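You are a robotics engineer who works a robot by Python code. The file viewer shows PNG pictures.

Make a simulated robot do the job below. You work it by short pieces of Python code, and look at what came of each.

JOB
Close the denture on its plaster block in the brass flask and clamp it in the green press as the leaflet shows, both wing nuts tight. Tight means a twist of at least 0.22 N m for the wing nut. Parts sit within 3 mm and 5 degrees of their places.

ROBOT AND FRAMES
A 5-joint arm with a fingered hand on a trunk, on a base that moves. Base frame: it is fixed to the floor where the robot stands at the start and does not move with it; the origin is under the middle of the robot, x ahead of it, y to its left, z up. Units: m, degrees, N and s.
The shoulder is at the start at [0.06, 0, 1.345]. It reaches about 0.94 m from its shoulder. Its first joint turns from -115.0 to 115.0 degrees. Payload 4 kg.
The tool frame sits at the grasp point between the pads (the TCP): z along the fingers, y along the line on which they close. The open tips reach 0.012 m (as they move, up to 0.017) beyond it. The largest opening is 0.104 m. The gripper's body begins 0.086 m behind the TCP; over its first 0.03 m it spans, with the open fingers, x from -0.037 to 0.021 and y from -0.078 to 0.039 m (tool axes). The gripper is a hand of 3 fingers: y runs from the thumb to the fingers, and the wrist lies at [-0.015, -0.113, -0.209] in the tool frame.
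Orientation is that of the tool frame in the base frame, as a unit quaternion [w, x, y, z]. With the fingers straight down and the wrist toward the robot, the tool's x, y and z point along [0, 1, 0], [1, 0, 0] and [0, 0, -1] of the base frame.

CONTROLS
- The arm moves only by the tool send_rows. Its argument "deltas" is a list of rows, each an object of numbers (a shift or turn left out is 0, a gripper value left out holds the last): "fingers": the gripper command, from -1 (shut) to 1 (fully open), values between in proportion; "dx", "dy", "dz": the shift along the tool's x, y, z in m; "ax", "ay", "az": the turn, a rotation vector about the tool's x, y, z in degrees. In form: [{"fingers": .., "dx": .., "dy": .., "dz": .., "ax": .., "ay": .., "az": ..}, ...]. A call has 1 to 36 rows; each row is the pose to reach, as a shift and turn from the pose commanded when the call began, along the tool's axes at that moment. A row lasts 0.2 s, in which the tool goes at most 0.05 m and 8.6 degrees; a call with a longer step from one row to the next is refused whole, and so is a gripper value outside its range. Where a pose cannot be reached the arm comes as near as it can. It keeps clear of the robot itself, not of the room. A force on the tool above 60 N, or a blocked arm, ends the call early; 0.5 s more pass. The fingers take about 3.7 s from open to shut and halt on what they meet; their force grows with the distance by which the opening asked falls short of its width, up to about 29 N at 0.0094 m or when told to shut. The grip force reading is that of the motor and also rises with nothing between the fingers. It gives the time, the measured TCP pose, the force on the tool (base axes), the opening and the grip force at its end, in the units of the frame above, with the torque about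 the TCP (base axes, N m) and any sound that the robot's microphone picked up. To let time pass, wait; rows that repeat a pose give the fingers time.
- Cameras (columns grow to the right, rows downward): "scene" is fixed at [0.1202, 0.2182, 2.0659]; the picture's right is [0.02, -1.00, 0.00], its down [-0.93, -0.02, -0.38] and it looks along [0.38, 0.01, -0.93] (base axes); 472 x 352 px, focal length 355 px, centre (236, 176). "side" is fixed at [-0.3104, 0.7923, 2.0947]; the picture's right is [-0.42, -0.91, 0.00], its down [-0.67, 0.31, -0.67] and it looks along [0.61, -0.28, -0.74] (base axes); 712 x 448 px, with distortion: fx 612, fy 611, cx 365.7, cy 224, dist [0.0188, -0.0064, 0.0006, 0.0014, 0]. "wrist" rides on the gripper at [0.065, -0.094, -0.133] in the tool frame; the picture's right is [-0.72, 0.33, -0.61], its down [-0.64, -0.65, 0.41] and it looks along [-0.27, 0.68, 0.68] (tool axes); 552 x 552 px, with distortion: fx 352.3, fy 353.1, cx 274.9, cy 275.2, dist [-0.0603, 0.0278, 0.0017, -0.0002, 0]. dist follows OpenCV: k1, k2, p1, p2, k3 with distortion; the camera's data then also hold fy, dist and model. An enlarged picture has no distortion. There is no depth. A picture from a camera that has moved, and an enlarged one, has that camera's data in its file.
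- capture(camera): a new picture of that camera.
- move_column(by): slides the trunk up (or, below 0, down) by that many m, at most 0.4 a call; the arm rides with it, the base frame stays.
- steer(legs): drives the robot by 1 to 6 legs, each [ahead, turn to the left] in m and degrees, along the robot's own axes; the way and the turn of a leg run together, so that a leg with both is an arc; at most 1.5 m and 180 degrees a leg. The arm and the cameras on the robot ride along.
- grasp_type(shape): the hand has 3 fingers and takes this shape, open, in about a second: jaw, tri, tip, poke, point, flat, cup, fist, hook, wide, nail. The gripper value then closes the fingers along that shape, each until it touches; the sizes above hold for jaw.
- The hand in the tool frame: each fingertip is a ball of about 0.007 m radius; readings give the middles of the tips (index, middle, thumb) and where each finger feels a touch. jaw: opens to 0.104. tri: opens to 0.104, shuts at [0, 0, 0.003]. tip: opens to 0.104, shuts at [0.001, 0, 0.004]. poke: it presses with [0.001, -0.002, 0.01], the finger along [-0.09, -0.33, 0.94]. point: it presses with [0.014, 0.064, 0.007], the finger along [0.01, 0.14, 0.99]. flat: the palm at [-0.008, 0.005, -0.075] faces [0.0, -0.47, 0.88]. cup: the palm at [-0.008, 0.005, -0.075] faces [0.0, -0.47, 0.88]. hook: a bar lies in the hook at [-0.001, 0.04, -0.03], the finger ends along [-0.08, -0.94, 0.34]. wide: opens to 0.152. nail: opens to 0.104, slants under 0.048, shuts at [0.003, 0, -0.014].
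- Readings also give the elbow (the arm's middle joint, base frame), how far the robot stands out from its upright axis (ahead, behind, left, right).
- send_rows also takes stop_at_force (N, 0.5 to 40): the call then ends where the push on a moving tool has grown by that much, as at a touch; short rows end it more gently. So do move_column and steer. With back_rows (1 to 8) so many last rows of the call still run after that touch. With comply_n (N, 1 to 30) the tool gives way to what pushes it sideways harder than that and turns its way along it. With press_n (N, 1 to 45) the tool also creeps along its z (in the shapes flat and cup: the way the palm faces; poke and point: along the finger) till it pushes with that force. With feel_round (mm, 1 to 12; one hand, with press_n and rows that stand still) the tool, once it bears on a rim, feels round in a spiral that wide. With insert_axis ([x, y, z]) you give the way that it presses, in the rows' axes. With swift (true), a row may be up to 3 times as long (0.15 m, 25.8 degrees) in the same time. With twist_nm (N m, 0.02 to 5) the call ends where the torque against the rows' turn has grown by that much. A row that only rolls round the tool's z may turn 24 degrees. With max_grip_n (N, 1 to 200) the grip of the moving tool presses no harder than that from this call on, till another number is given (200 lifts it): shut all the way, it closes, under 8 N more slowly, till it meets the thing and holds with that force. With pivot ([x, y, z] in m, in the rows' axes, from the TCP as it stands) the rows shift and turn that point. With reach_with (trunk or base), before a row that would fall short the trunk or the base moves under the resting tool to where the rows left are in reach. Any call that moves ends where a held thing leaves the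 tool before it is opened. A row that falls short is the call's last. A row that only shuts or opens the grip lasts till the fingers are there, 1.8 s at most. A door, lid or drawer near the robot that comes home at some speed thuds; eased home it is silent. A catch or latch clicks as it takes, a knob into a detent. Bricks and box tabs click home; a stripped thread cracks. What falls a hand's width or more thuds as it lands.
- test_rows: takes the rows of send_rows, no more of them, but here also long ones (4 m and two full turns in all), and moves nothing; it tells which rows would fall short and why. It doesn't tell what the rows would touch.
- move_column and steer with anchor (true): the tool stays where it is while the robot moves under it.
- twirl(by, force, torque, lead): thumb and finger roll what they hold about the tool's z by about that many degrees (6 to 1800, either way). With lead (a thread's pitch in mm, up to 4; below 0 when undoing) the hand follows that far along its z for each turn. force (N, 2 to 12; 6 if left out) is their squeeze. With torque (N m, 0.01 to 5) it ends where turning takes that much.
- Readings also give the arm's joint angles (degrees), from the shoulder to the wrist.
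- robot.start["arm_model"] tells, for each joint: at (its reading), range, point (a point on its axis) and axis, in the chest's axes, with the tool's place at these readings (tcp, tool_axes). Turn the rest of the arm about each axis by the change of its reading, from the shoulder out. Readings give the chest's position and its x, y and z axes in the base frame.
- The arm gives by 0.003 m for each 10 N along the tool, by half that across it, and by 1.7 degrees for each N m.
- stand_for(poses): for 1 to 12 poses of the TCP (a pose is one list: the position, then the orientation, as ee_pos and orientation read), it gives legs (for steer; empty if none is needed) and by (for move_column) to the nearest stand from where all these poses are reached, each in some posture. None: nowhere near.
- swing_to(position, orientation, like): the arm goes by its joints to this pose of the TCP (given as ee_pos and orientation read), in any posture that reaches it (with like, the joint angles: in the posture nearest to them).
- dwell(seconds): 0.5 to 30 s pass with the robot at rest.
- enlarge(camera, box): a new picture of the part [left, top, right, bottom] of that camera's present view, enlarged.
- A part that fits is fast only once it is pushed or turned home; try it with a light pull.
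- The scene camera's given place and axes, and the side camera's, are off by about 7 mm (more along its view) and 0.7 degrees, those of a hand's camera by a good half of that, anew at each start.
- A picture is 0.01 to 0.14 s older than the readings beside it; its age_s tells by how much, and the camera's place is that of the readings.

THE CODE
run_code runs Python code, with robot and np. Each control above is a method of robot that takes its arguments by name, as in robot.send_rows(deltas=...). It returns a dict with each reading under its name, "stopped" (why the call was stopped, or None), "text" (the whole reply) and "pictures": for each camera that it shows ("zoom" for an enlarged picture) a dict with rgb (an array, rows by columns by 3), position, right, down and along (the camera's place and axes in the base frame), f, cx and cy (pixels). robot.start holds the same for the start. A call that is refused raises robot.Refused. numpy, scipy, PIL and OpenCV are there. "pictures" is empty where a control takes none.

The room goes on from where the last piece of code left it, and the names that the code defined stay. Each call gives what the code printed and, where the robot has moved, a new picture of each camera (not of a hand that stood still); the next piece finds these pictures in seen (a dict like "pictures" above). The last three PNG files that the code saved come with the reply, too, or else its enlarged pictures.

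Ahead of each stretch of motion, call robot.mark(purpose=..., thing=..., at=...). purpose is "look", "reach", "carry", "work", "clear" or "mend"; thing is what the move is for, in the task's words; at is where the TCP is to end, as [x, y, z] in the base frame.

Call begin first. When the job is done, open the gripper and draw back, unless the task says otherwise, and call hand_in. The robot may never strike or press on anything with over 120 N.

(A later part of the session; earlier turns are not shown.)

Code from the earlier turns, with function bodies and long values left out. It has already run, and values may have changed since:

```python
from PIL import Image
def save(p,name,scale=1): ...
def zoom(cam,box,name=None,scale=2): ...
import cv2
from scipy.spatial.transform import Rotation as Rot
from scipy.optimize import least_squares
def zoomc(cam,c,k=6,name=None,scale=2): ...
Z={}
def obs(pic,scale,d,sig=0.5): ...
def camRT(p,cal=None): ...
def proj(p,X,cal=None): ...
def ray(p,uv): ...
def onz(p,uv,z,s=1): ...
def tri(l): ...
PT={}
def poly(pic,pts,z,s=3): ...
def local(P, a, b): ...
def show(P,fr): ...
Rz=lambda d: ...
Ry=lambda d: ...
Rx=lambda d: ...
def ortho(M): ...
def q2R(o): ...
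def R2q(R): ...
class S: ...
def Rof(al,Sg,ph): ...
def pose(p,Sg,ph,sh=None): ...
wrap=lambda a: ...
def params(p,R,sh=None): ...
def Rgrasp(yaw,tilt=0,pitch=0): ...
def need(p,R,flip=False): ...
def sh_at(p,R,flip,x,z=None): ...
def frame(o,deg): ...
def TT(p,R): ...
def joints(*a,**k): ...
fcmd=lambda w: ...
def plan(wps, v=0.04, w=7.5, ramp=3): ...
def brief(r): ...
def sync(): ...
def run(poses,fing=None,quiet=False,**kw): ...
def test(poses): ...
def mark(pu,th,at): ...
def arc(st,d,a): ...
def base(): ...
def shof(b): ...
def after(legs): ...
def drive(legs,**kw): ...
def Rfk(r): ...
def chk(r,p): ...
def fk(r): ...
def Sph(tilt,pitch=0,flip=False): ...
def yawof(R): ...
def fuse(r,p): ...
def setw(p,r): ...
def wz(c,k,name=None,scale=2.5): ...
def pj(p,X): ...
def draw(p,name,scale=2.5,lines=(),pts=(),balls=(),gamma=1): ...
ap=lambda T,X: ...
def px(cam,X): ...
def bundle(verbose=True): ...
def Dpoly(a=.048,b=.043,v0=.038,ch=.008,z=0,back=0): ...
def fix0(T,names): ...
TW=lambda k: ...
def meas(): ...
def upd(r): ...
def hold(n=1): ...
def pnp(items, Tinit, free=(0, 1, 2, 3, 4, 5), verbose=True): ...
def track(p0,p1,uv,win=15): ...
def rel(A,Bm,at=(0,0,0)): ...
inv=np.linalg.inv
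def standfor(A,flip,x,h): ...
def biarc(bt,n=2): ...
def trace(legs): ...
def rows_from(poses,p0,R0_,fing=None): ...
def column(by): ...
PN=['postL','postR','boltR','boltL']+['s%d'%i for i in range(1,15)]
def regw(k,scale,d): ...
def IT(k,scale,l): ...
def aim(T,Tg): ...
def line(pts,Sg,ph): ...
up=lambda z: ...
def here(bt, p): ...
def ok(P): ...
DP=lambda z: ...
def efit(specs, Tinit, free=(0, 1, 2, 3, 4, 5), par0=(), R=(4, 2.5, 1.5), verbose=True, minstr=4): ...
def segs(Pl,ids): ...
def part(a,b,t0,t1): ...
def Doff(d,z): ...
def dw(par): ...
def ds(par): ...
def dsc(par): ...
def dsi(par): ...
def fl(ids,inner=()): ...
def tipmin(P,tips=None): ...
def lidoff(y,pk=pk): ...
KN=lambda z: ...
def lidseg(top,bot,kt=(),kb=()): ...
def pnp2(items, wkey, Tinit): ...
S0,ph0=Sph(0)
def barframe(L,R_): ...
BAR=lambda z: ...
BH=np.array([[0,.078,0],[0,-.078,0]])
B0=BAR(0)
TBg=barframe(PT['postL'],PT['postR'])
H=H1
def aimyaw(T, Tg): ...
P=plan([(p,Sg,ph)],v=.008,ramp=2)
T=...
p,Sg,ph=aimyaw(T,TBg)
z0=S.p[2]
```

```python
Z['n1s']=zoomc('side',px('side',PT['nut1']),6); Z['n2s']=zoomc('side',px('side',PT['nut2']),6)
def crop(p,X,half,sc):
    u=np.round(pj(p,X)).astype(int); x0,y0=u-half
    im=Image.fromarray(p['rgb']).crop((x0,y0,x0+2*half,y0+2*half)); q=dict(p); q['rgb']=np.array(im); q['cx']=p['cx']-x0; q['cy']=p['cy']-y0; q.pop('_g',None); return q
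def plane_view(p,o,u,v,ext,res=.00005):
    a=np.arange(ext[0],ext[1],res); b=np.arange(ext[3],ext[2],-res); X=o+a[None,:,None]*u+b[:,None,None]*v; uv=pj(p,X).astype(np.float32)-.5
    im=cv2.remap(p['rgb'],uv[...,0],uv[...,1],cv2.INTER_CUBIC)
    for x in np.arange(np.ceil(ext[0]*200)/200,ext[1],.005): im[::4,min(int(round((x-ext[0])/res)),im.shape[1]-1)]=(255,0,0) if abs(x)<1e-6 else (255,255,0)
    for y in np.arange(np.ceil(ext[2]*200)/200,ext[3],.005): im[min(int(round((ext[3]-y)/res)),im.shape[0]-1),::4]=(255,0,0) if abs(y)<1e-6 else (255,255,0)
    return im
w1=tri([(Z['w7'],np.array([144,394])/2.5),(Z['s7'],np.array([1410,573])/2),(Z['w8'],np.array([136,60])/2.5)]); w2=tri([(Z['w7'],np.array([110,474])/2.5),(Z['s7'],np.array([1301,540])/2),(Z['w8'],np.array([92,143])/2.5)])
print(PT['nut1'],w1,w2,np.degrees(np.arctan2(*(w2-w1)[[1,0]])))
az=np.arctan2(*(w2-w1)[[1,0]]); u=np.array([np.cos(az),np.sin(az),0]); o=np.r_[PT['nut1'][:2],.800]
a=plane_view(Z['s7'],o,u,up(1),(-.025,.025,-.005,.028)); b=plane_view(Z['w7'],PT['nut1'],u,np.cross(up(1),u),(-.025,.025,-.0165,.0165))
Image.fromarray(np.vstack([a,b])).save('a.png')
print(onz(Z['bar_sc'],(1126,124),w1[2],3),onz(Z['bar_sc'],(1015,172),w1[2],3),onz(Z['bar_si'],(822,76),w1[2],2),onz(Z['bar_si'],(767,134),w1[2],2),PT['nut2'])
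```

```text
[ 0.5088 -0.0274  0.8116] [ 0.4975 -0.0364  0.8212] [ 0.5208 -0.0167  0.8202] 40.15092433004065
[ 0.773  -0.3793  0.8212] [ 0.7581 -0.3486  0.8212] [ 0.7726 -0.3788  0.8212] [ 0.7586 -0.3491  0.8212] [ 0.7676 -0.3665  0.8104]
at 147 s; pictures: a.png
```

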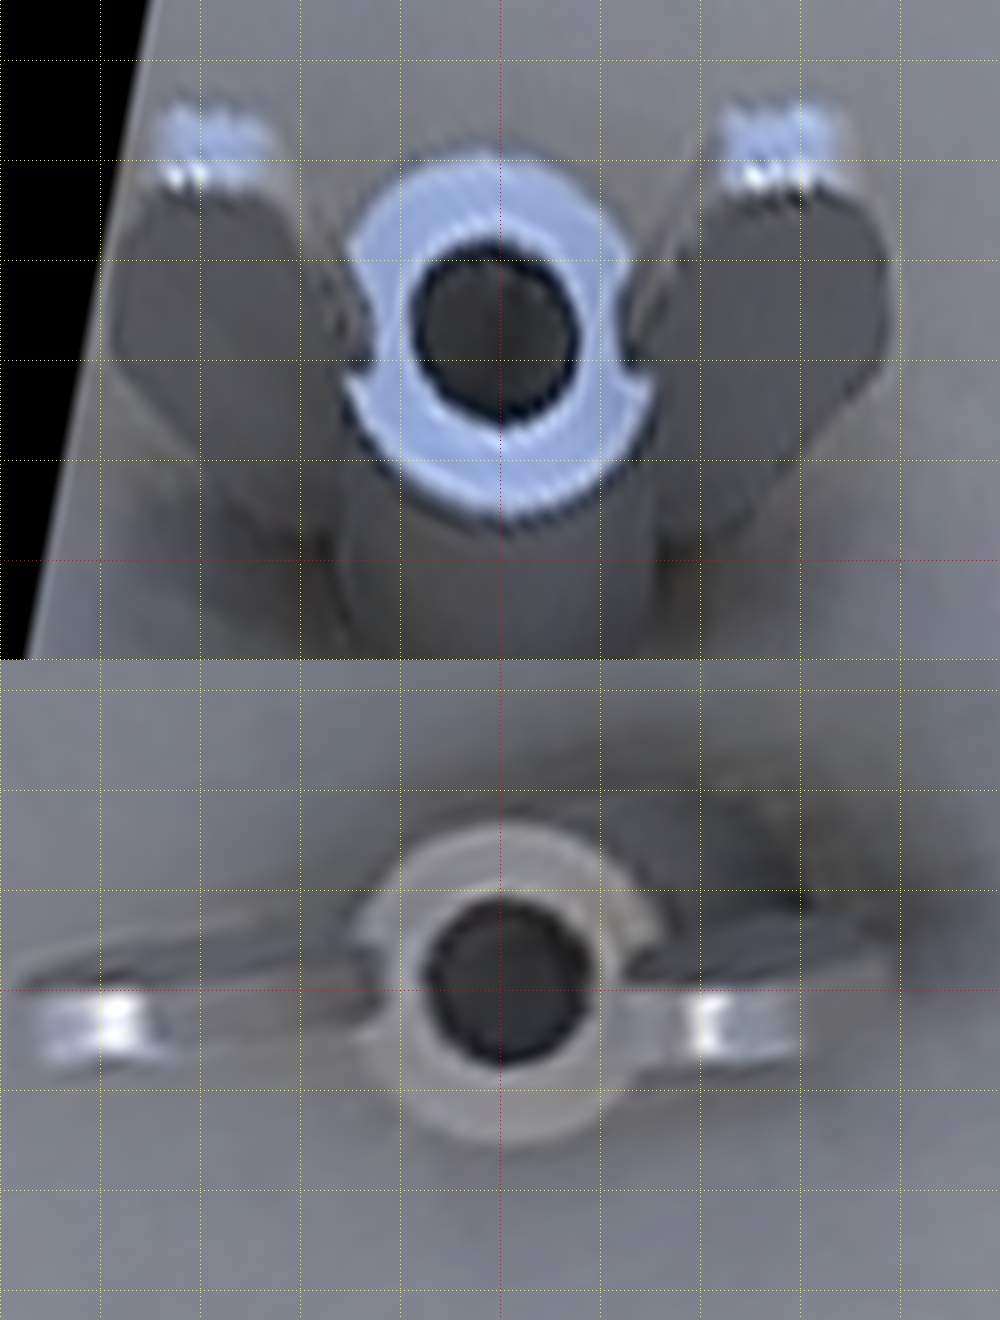

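```python
def sheet(l,name,cols=3,size=480):
    ims=[np.array(Image.fromarray(i).resize((size,size),Image.LANCZOS)) for i in l]
    while len(ims)%cols: ims.append(np.zeros_like(ims[0]))
    Image.fromarray(np.vstack([np.hstack(ims[i:i+cols]) for i in range(0,len(ims),cols)])).save(name)
L=[]
for n in ('nut1','nut2','postR'):
    for cam in ('scene','side'):
        p=zoomc(cam,px(cam,PT[n]),6); Z[n+'_'+cam]=p; L.append(crop(p,PT[n],60)['rgb'])
sheet(L,'a.png')
p=wz([276,276],1,'b.png',2); Z['w38']=p
```

```text
Traceback (most recent call last):
  File "code74", line 8, in <module>
    p=zoomc(cam,px(cam,PT[n]),6); Z[n+'_'+cam]=p; L.append(crop(p,PT[n],60)['rgb'])
                                                           ~~~~^^^^^^^^^^^^
TypeError: crop() missing 1 required positional argument: 'sc'
at 147 s; pictures: 259_zoom.png
```

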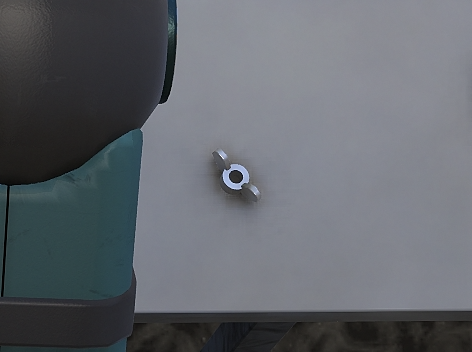

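```python
L=[]
for n in ('nut1','nut2','postR'):
    for cam in ('scene','side'):
        p=zoomc(cam,px(cam,PT[n]),6); Z[n+'_'+cam]=p; L.append(crop(p,PT[n],50,1)['rgb'])
sheet(L,'a.png')
p=wz([276,276],1,'b.png',2); Z['w38']=p
```

```text
at 147 s; pictures: a.png, b.png
```

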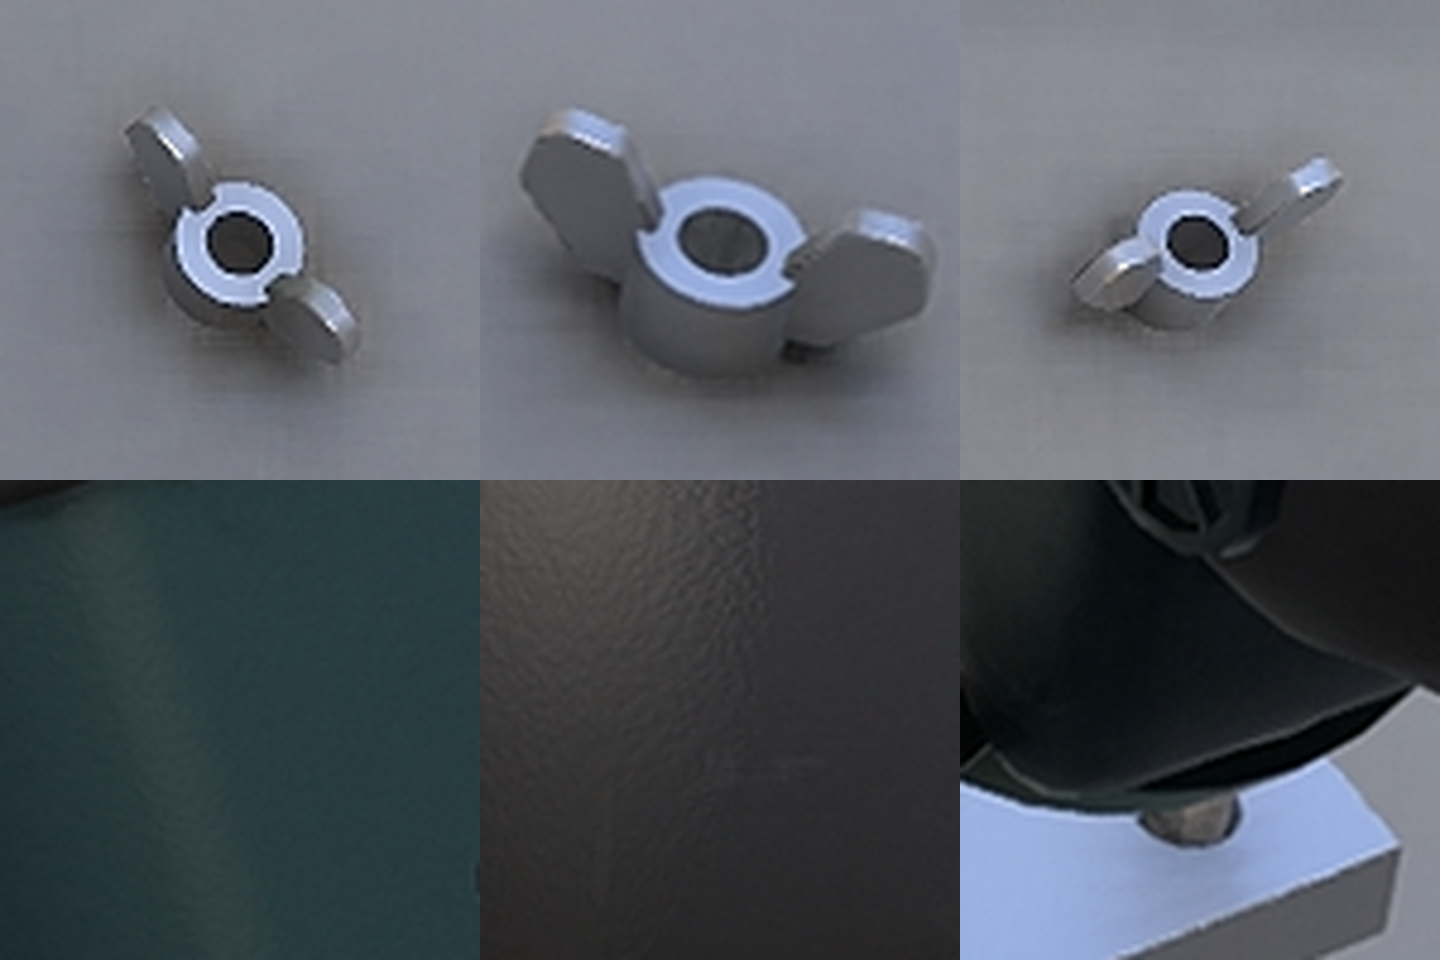

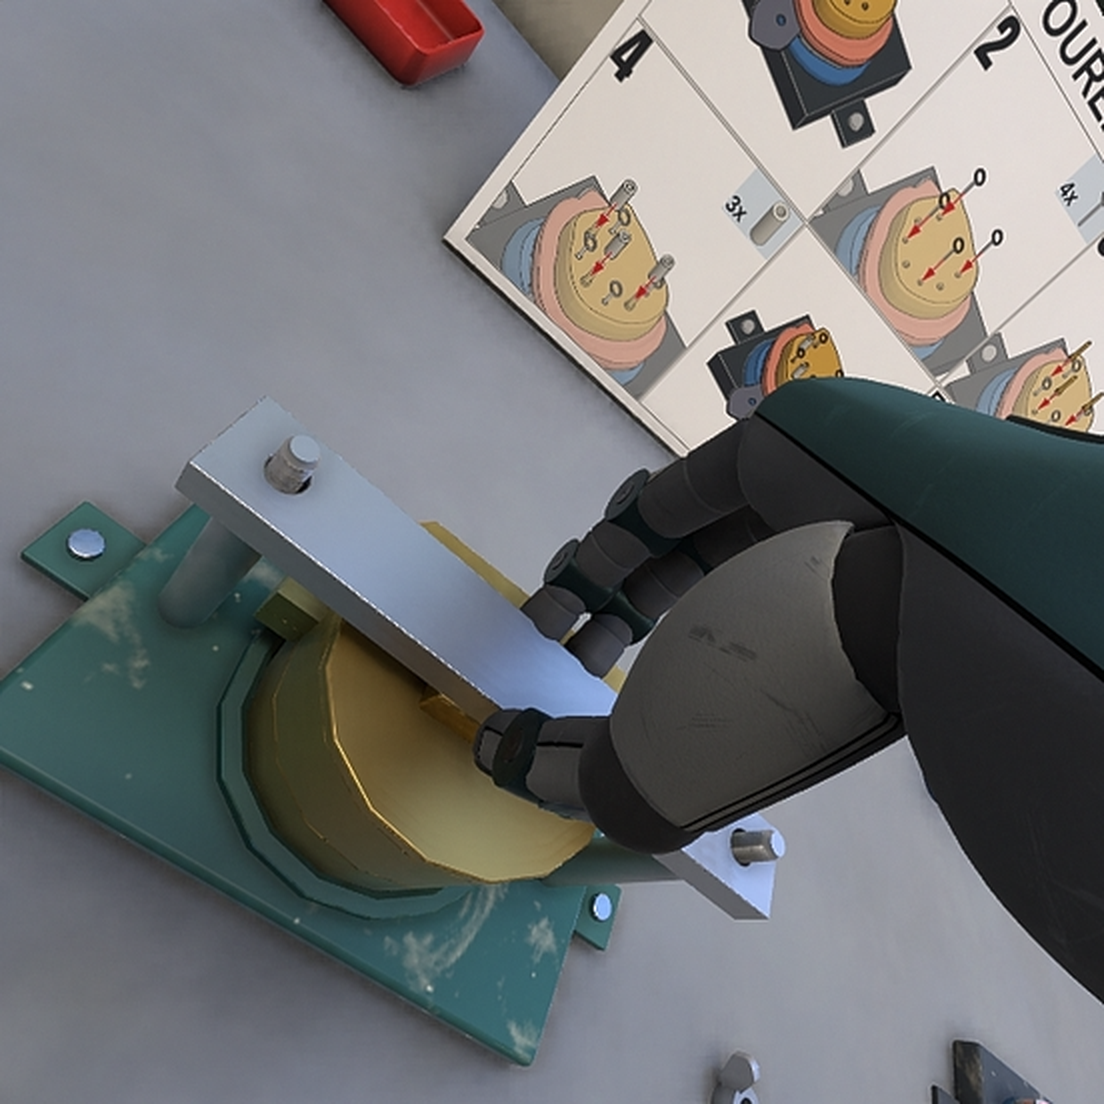

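```python
p=wz(px('wrist',PT['postL']-up(.005)),6,'a.png',2)
p=zoomc('side',[356,224],1,'b.png',2)
p=zoomc('scene',[236,176],1,'c.png',3)
```

```text
at 147 s; pictures: a.png, b.png, c.png
```

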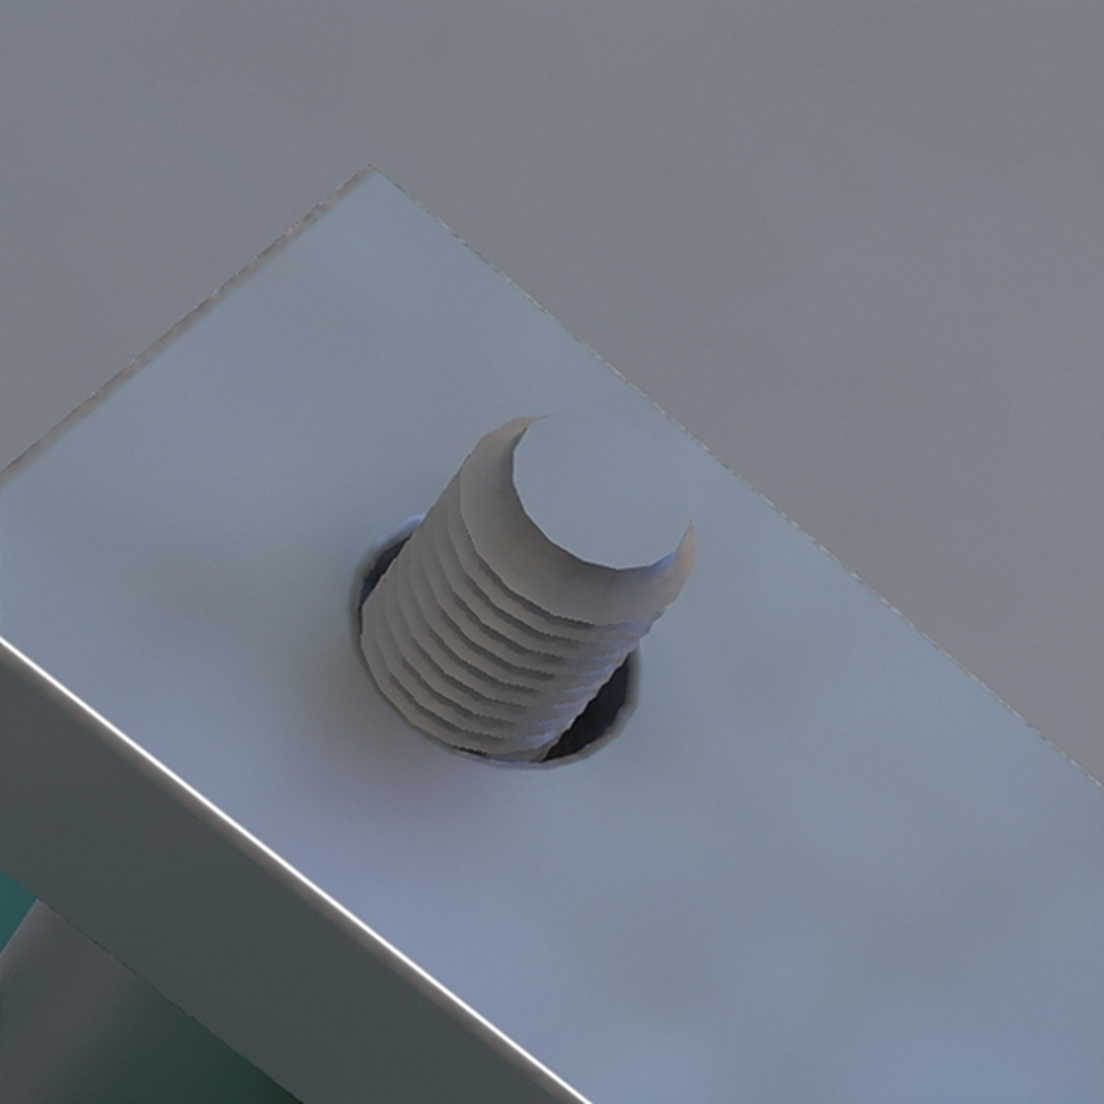

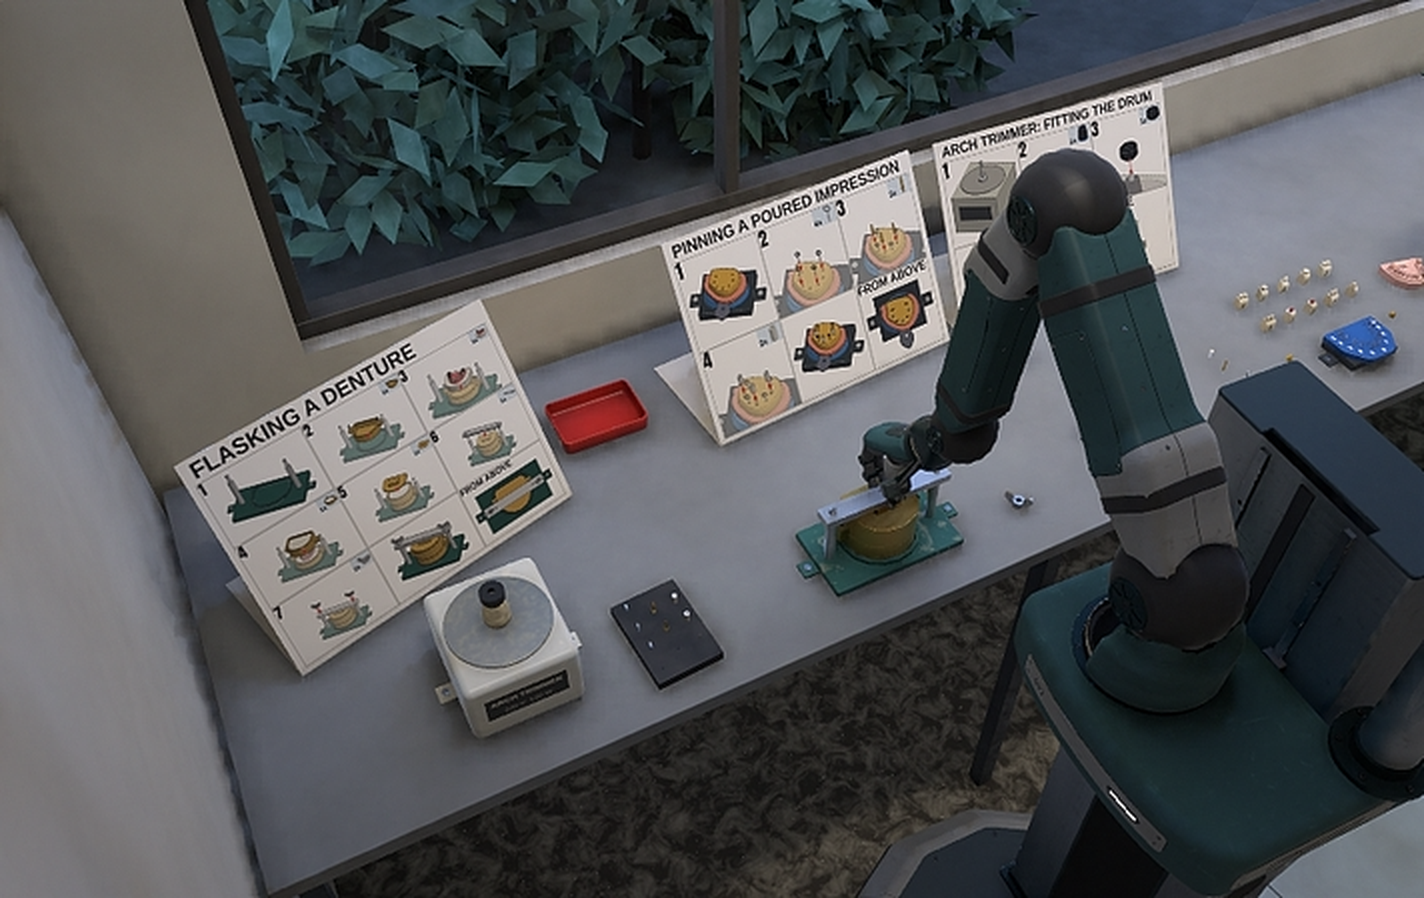

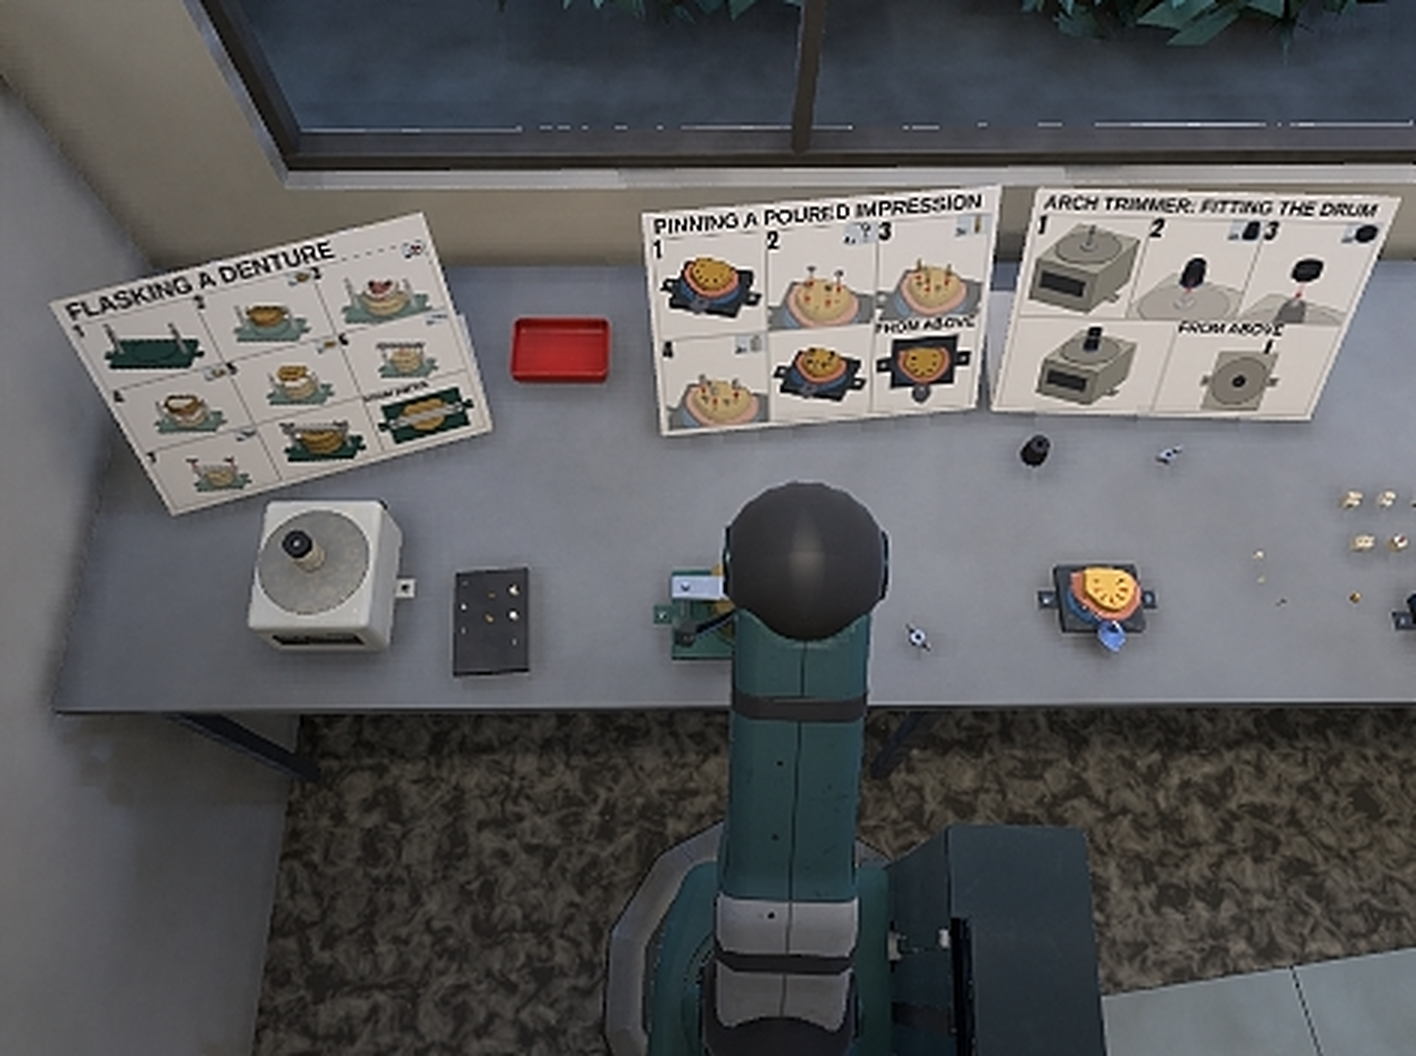

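```python
al,Sg,ph,off=params(S.cp,S.cR); print(S.cp,Sg,ph,S0,ph0)
p0=S.cp.copy(); n1=PT['nut1']
P=plan([(p0+up(.025),Sg,ph),(p0+[0,-.025,.052],S0,ph0),([.525,.075,.948],S0,ph0),([n1[0],n1[1]+.01,.905],S0,ph0),([n1[0],n1[1],.865],S0,ph0)],v=.03)
P=hold(4)+P
print(tipmin(P,np.array([[.006,.03,.003],[-.011,.03,.003],[0,-.03,.002]])))
if ok(P):
    mark('clear','bar',P[8][0])
    fg=[fcmd(.042)]*7+list(np.linspace(fcmd(.042),fcmd(.08),len(P)-7))
    r=run(P[:9],fg[:9],quiet=True)
    mark('reach','wing nut',[n1[0],n1[1],.813])
    if not r['stopped']:
        r=run(P[9:],fg[9:])
        r=upd(robot.grasp_type(shape='tip')); brief(r)
Z['w39']=wz([276,276],1,'a.png',2)
```

```text
[0.534  0.1775 0.8993] 144.55071115582604 -2.0450070097715938 143.00536726654224 0.0020553058299807047
0.041111352320151846
16 rows [ 89.7653  30.1201 129.2376 -33.6109  -2.045    0.3212] [117.0269  47.3787 137.5443 -24.549    0.0021   0.3652] False
at 147 s; pictures: a.png
```

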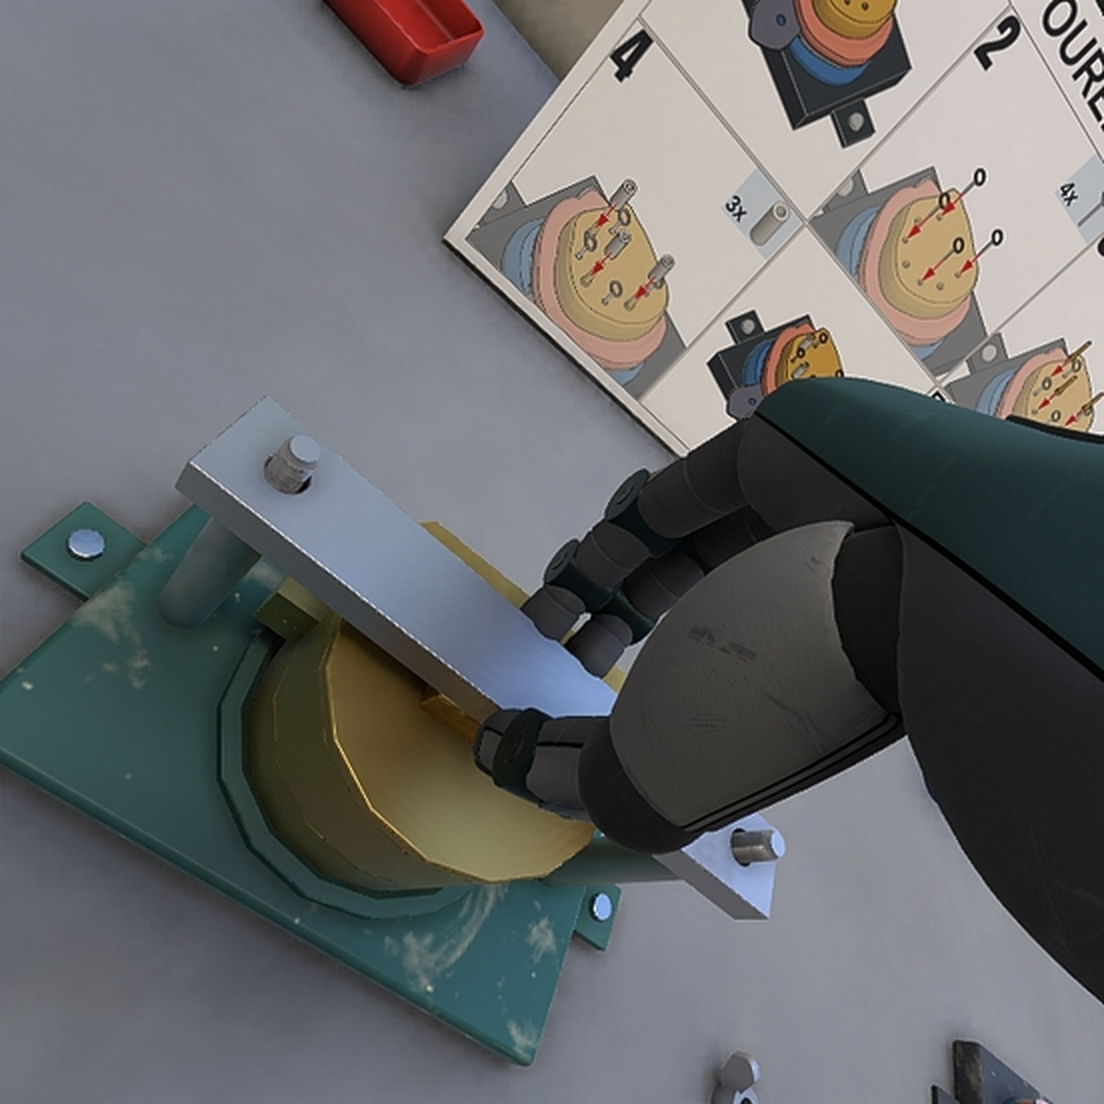

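```python
legs=[[.12,-26]]
b,pe=after(legs); sh=shof(b); print(b,pe,sh)
for X in (n1+up(.002),PT['postL']+up(.04),PT['postL']+[-.02,0,0.01]):
    R=pose(X,S0,ph0,sh); print(yawof(R),joints(X,R,sh,b[2]))
P=hold(4)+plan([(p0+up(.025),Sg,ph),(p0+up(.056),S0,ph0)],v=.03)
if ok(P):
    mark('clear','bar',P[-1][0])
    r=run(P,[fcmd(.042)]*5+[fcmd(.06)]*(len(P)-5))
    mark('reach','wing nut',[n1[0],n1[1],.813])
    if not r['stopped']:
        r=drive(legs)
Z['w39']=wz([276,276],1,'a.png',2)
```

```text
[ 0.1323  0.2205 63.6219] [0.55   0.0977 0.8993] [0.159  0.2743 1.2236]
-42.65060283654147 [106.277   57.0735 122.0125 -36.0806   0.0021   0.4019]
-5.31130980876561 [ 68.9377  26.8093 147.2859 -31.0899   0.0021   0.2675]
-5.61155371776718 [ 69.238   33.3283 149.0872 -39.4101   0.0021   0.2574]
8 rows [ 89.7653  29.2798 133.9773 -29.2718  -2.045    0.3208] [ 89.9416  39.8452 137.627  -23.9014   0.0021   0.3403] True
t 149.8 stop None p [0.5333 0.1766 0.954 ] al,S,ph,off [ -0.4  143.21  -0.07  -0.05] F [ 0.9 -0.7  0.4] T [ 0.   -0.03  0.01] w 0.0599 gf 0.1
   cmd-meas mm [0.7 0.9 1.3] deg [ 0.08 -0.21  0.06] sh [0.1052 0.1648 1.2236] h 89.6 q [ 90.1  29.5 137.6 -23.9  -0.1]
   tips [[0.0058, 0.0374, 0.0044], [-0.0111, 0.0371, 0.0042], [0.0, -0.038, 0.0025]] ["joints allow a turn about the tool's z of: [0.0, 0.0]"]
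t 152.0 stop None p [0.5487 0.0985 0.9527] al,S,ph,off [-26.47 143.26   0.22   0.06] F [ 0.4 -0.8 -0.8] T [-0.01 -0.04  0.02] w 0.0599 gf 0.1
   cmd-meas mm [1.  0.5 1.3] deg [-0.02 -0.22  0.06] sh [0.1589 0.2753 1.2223] h 63.7 q [ 90.   29.6 137.5 -23.8   0.3]
   tips [[0.0058, 0.0374, 0.0044], [-0.0111, 0.0371, 0.0042], [0.0, -0.038, 0.0025]] []
   base [ 0.1323  0.2215 63.6732] planned [ 0.1323  0.2205 63.6219]
at 152 s; pictures: scene, wrist, side, a.png
```

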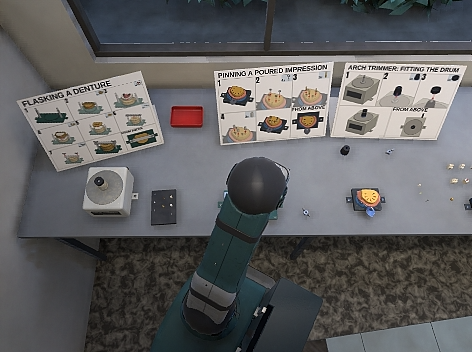

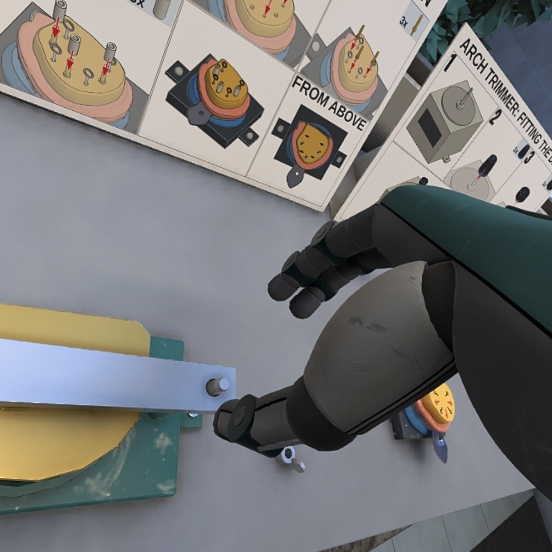

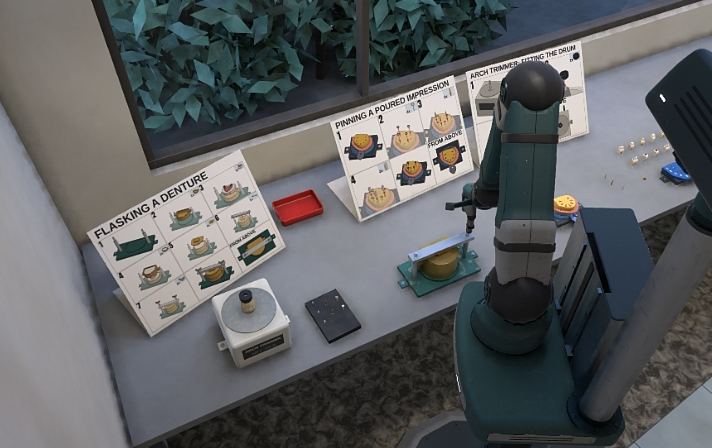

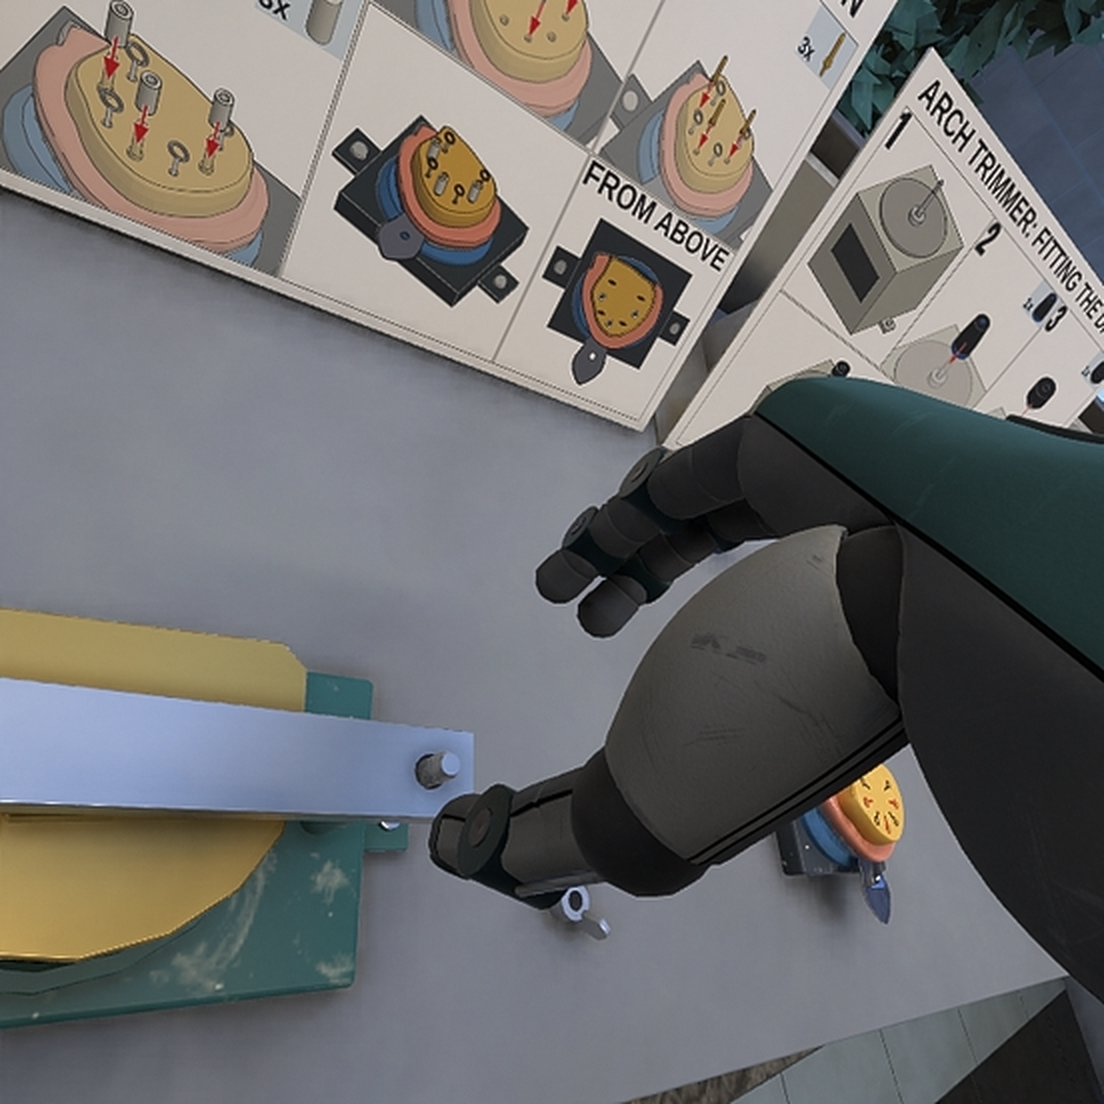

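```python
r=upd(robot.grasp_type(shape='tip')); brief(r)
P=plan([([.535,.035,.945],S0,ph0),([n1[0]+.003,n1[1]+.005,.895],S0,ph0),([n1[0],n1[1],.842],S0,ph0)],v=.018)
print(tipmin(P))
if ok(P):
    r=run(P,list(np.linspace(.85,fcmd(.032),len(P))))
Z['w40']=wz([276,276],1,'a.png',2)
Z['w40z']=wz(px('wrist',n1+up(.015)),3.5,'b.png',2)
```

```text
t 152.9 stop None p [0.5487 0.0982 0.9527] al,S,ph,off [-26.52 143.26   0.2    0.06] F [-0.3 -0.1  0. ] T [-0.01  0.04  0.03] w 0.0985 gf 0.1
   cmd-meas mm [1.1 0.8 1.3] deg [-0.01 -0.22  0.1 ] sh [0.159  0.2754 1.2223] h 63.7 q [ 90.1  29.6 137.5 -23.8   0.3]
   tips [[0.0021, 0.0586, 0.0029], [-0.0098, -0.0042, -0.0441], [0.0001, -0.0594, 0.003]] []
0.060186641318756916
14 rows [ 90.7209  29.3475 124.6774 -33.4796   0.0021   0.3219] [106.4164  51.8076 137.4156 -23.239    0.2408   0.3886] True
t 156.2 stop None p [ 0.5073 -0.0286  0.8404] al,S,ph,off [-42.98 143.32  -0.44   0.05] F [ 0.   0.7 -0.4] T [-0.03 -0.02  0.  ] w 0.0341 gf 0.0
   cmd-meas mm [1.5 1.1 1.6] deg [-0.05 -0.39 -0.16] sh [0.159  0.2755 1.2223] h 63.7 q [106.5  52.2 124.3 -33.2  -0.3]
   tips [[-0.0004, 0.0222, 0.0042], [-0.009, -0.0038, -0.0469], [0.0006, -0.0249, 0.0034]] ["joints allow a turn about the tool's z of: [0.0, 0.0]"]
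at 156 s; pictures: scene, wrist, side, a.png, b.png
```

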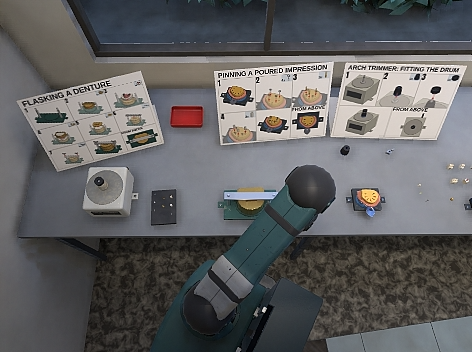

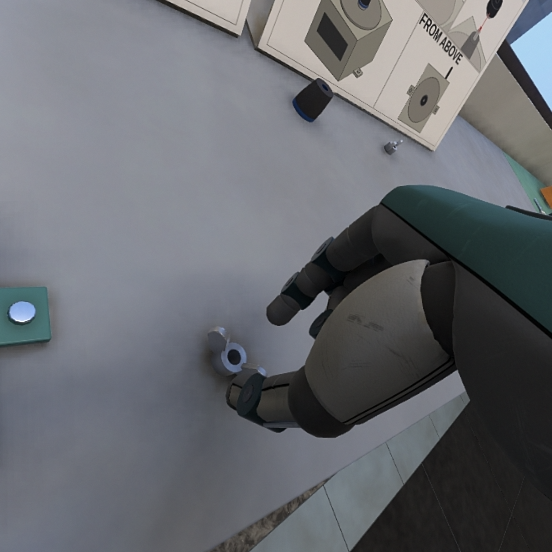

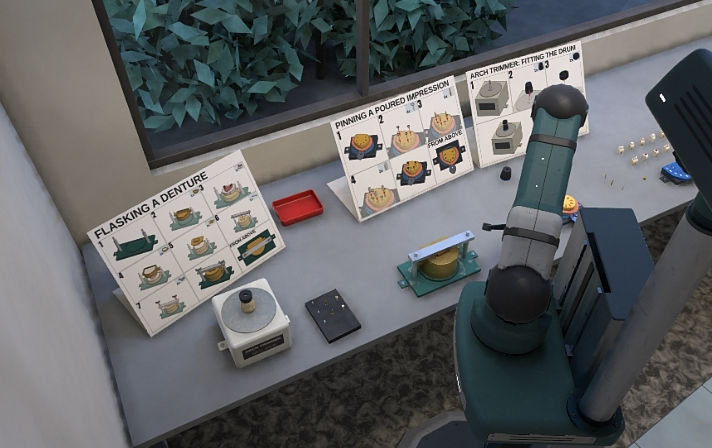

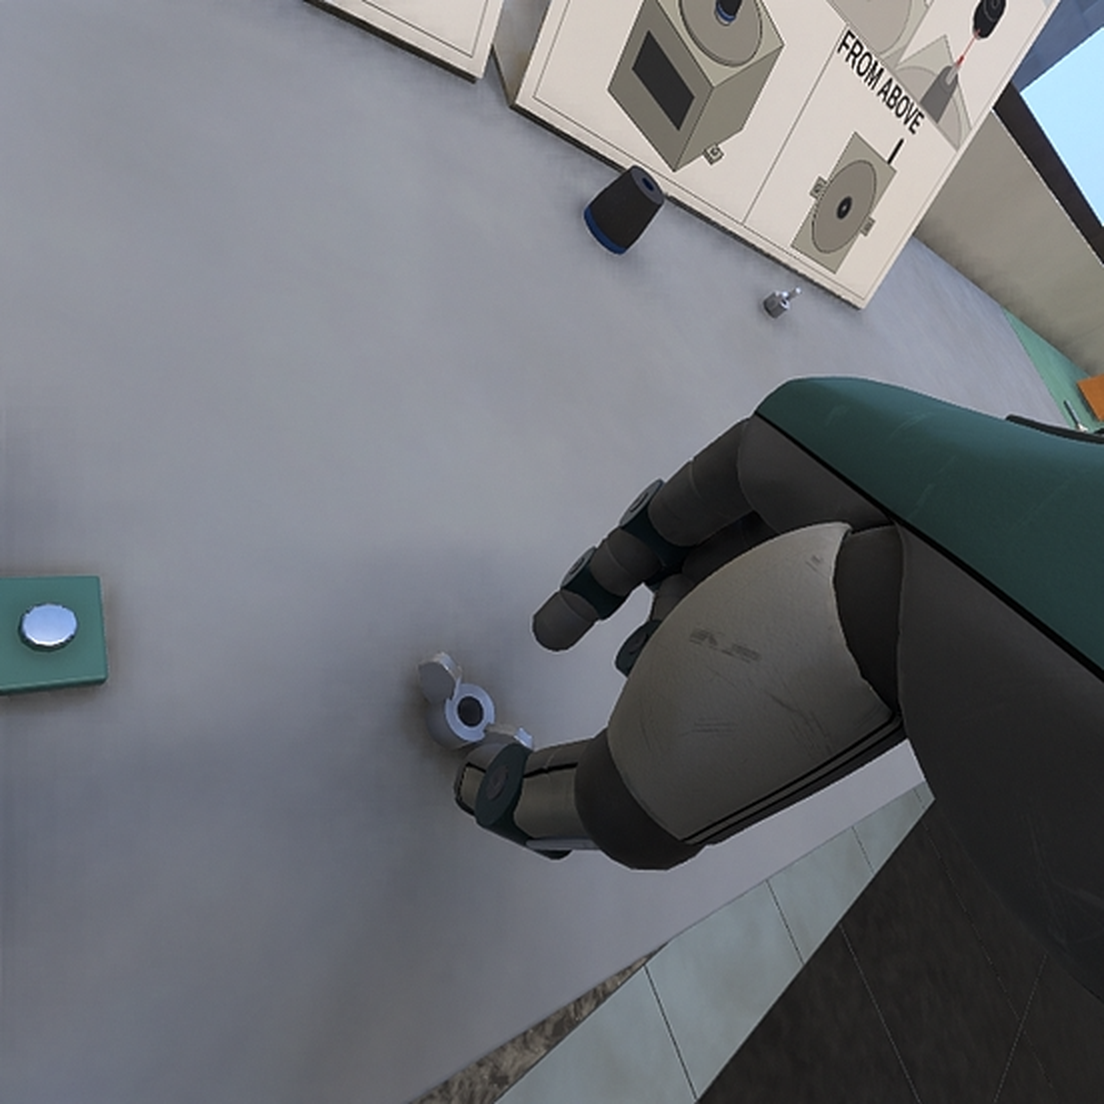

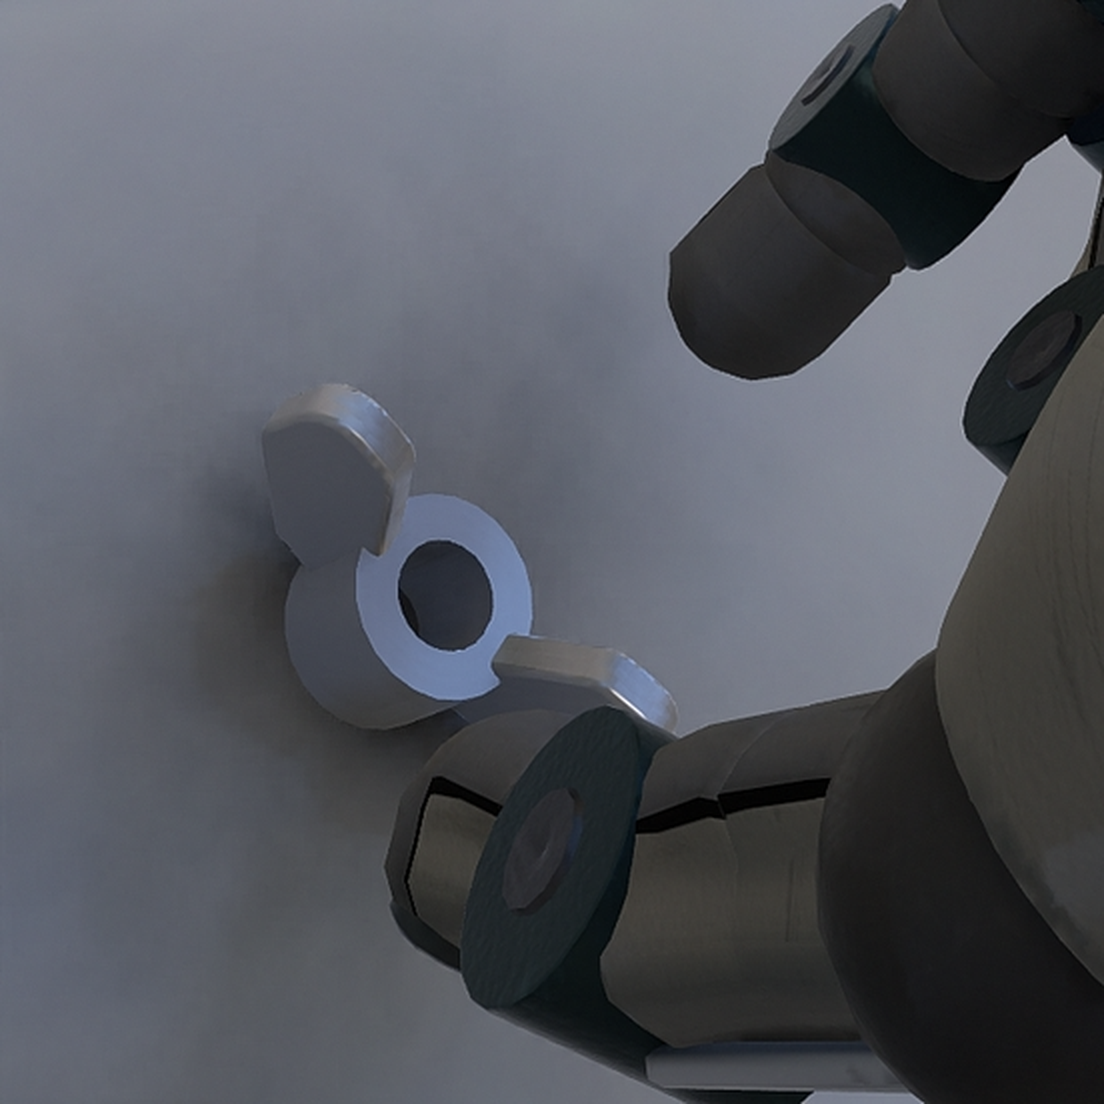

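```python
def cres(p,T,z,rad,uvs,s=2):
    Ti=np.linalg.inv(T); o=[]
    for uv in uvs:
        t,d=ray(p,np.array(uv)/s); t=ap(Ti,t); d=Ti[:3,:3]@d; X=t+d*(z-t[2])/d[2]; o.append(np.hypot(X[0],X[1])-rad)
    return np.array(o)*1000
top=[(430,494),(470,500),(505,527),(527,572),(532,615),(497,686),(460,700),(420,693),(385,667),(362,620),(356,580),(360,553)]
bore=[(440,540),(470,549),(488,575),(493,603),(485,634),(455,651),(425,643),(404,617),(398,585),(410,552)]
bot=[(300,567),(287,597),(286,635),(300,675),(328,710),(365,729),(400,728)]
bb=[(400,590),(410,605),(417,632)]
p=Z['w40z']
def f(x):
    T=TT(np.array([x[0],x[1],.8]),np.eye(3))
    return np.r_[cres(p,T,x[2],x[3],top),cres(p,T,x[2],x[4],bore),cres(p,T,0,x[5],bot),cres(p,T,0,x[4],bb)]
s=least_squares(f,[n1[0],n1[1],.011,.008,.004,.008],x_scale=.001); print(np.round(s.x*1000,2),np.round(s.fun,2))
Tt=TT(S.p,S.R); print('nut in tool',ap(np.linalg.inv(Tt),[s.x[0],s.x[1],.8]))
draw(p,'a.png',2,balls=[(ap(Tt,S.tips[0]),.007),(ap(Tt,S.tips[2]),.0075)],gamma=.6)
print('boltR',onz(Z['w40'],(49,624),PT['boltR'][2],2),PT['boltR'])
print('nut from w39',onz(Z['w39'],(576,903),.8+s.x[2],2),tri([(Z['w39'],np.array((576,903))/2),(p,np.array((445.5,596))/2)]))
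o=np.array([s.x[0],s.x[1],.8]); u=Rz(40)@[1,0,0]; nrm=Rz(130)@[1,0,0]
Image.fromarray(plane_view(p,o+nrm*.002,u,up(1),[-.025,.025,-.003,.027])).save('b.png')
```

```text
[508.78 -27.12  11.21   7.99   4.31   7.85] [-0.08  0.12  0.16 -0.05 -0.1  -0.07 -0.03  0.03  0.1  -0.09 -0.02  0.01 -0.03  0.13 -0.01 -0.07  0.05 -0.02  0.03  0.03  0.03  0.1  -0.04  0.   -0.06 -0.17
 -0.07  0.12  0.22 -0.03 -0.09 -0.1 ]
nut in tool [0.0022 0.0003 0.0404]
boltR [0.5393 0.0661 0.8078] [0.5395 0.0662 0.8078]
nut from w39 [ 0.5077 -0.0271  0.8112] [ 0.5077 -0.0233  0.8162]
at 156 s; pictures: a.png, b.png
```

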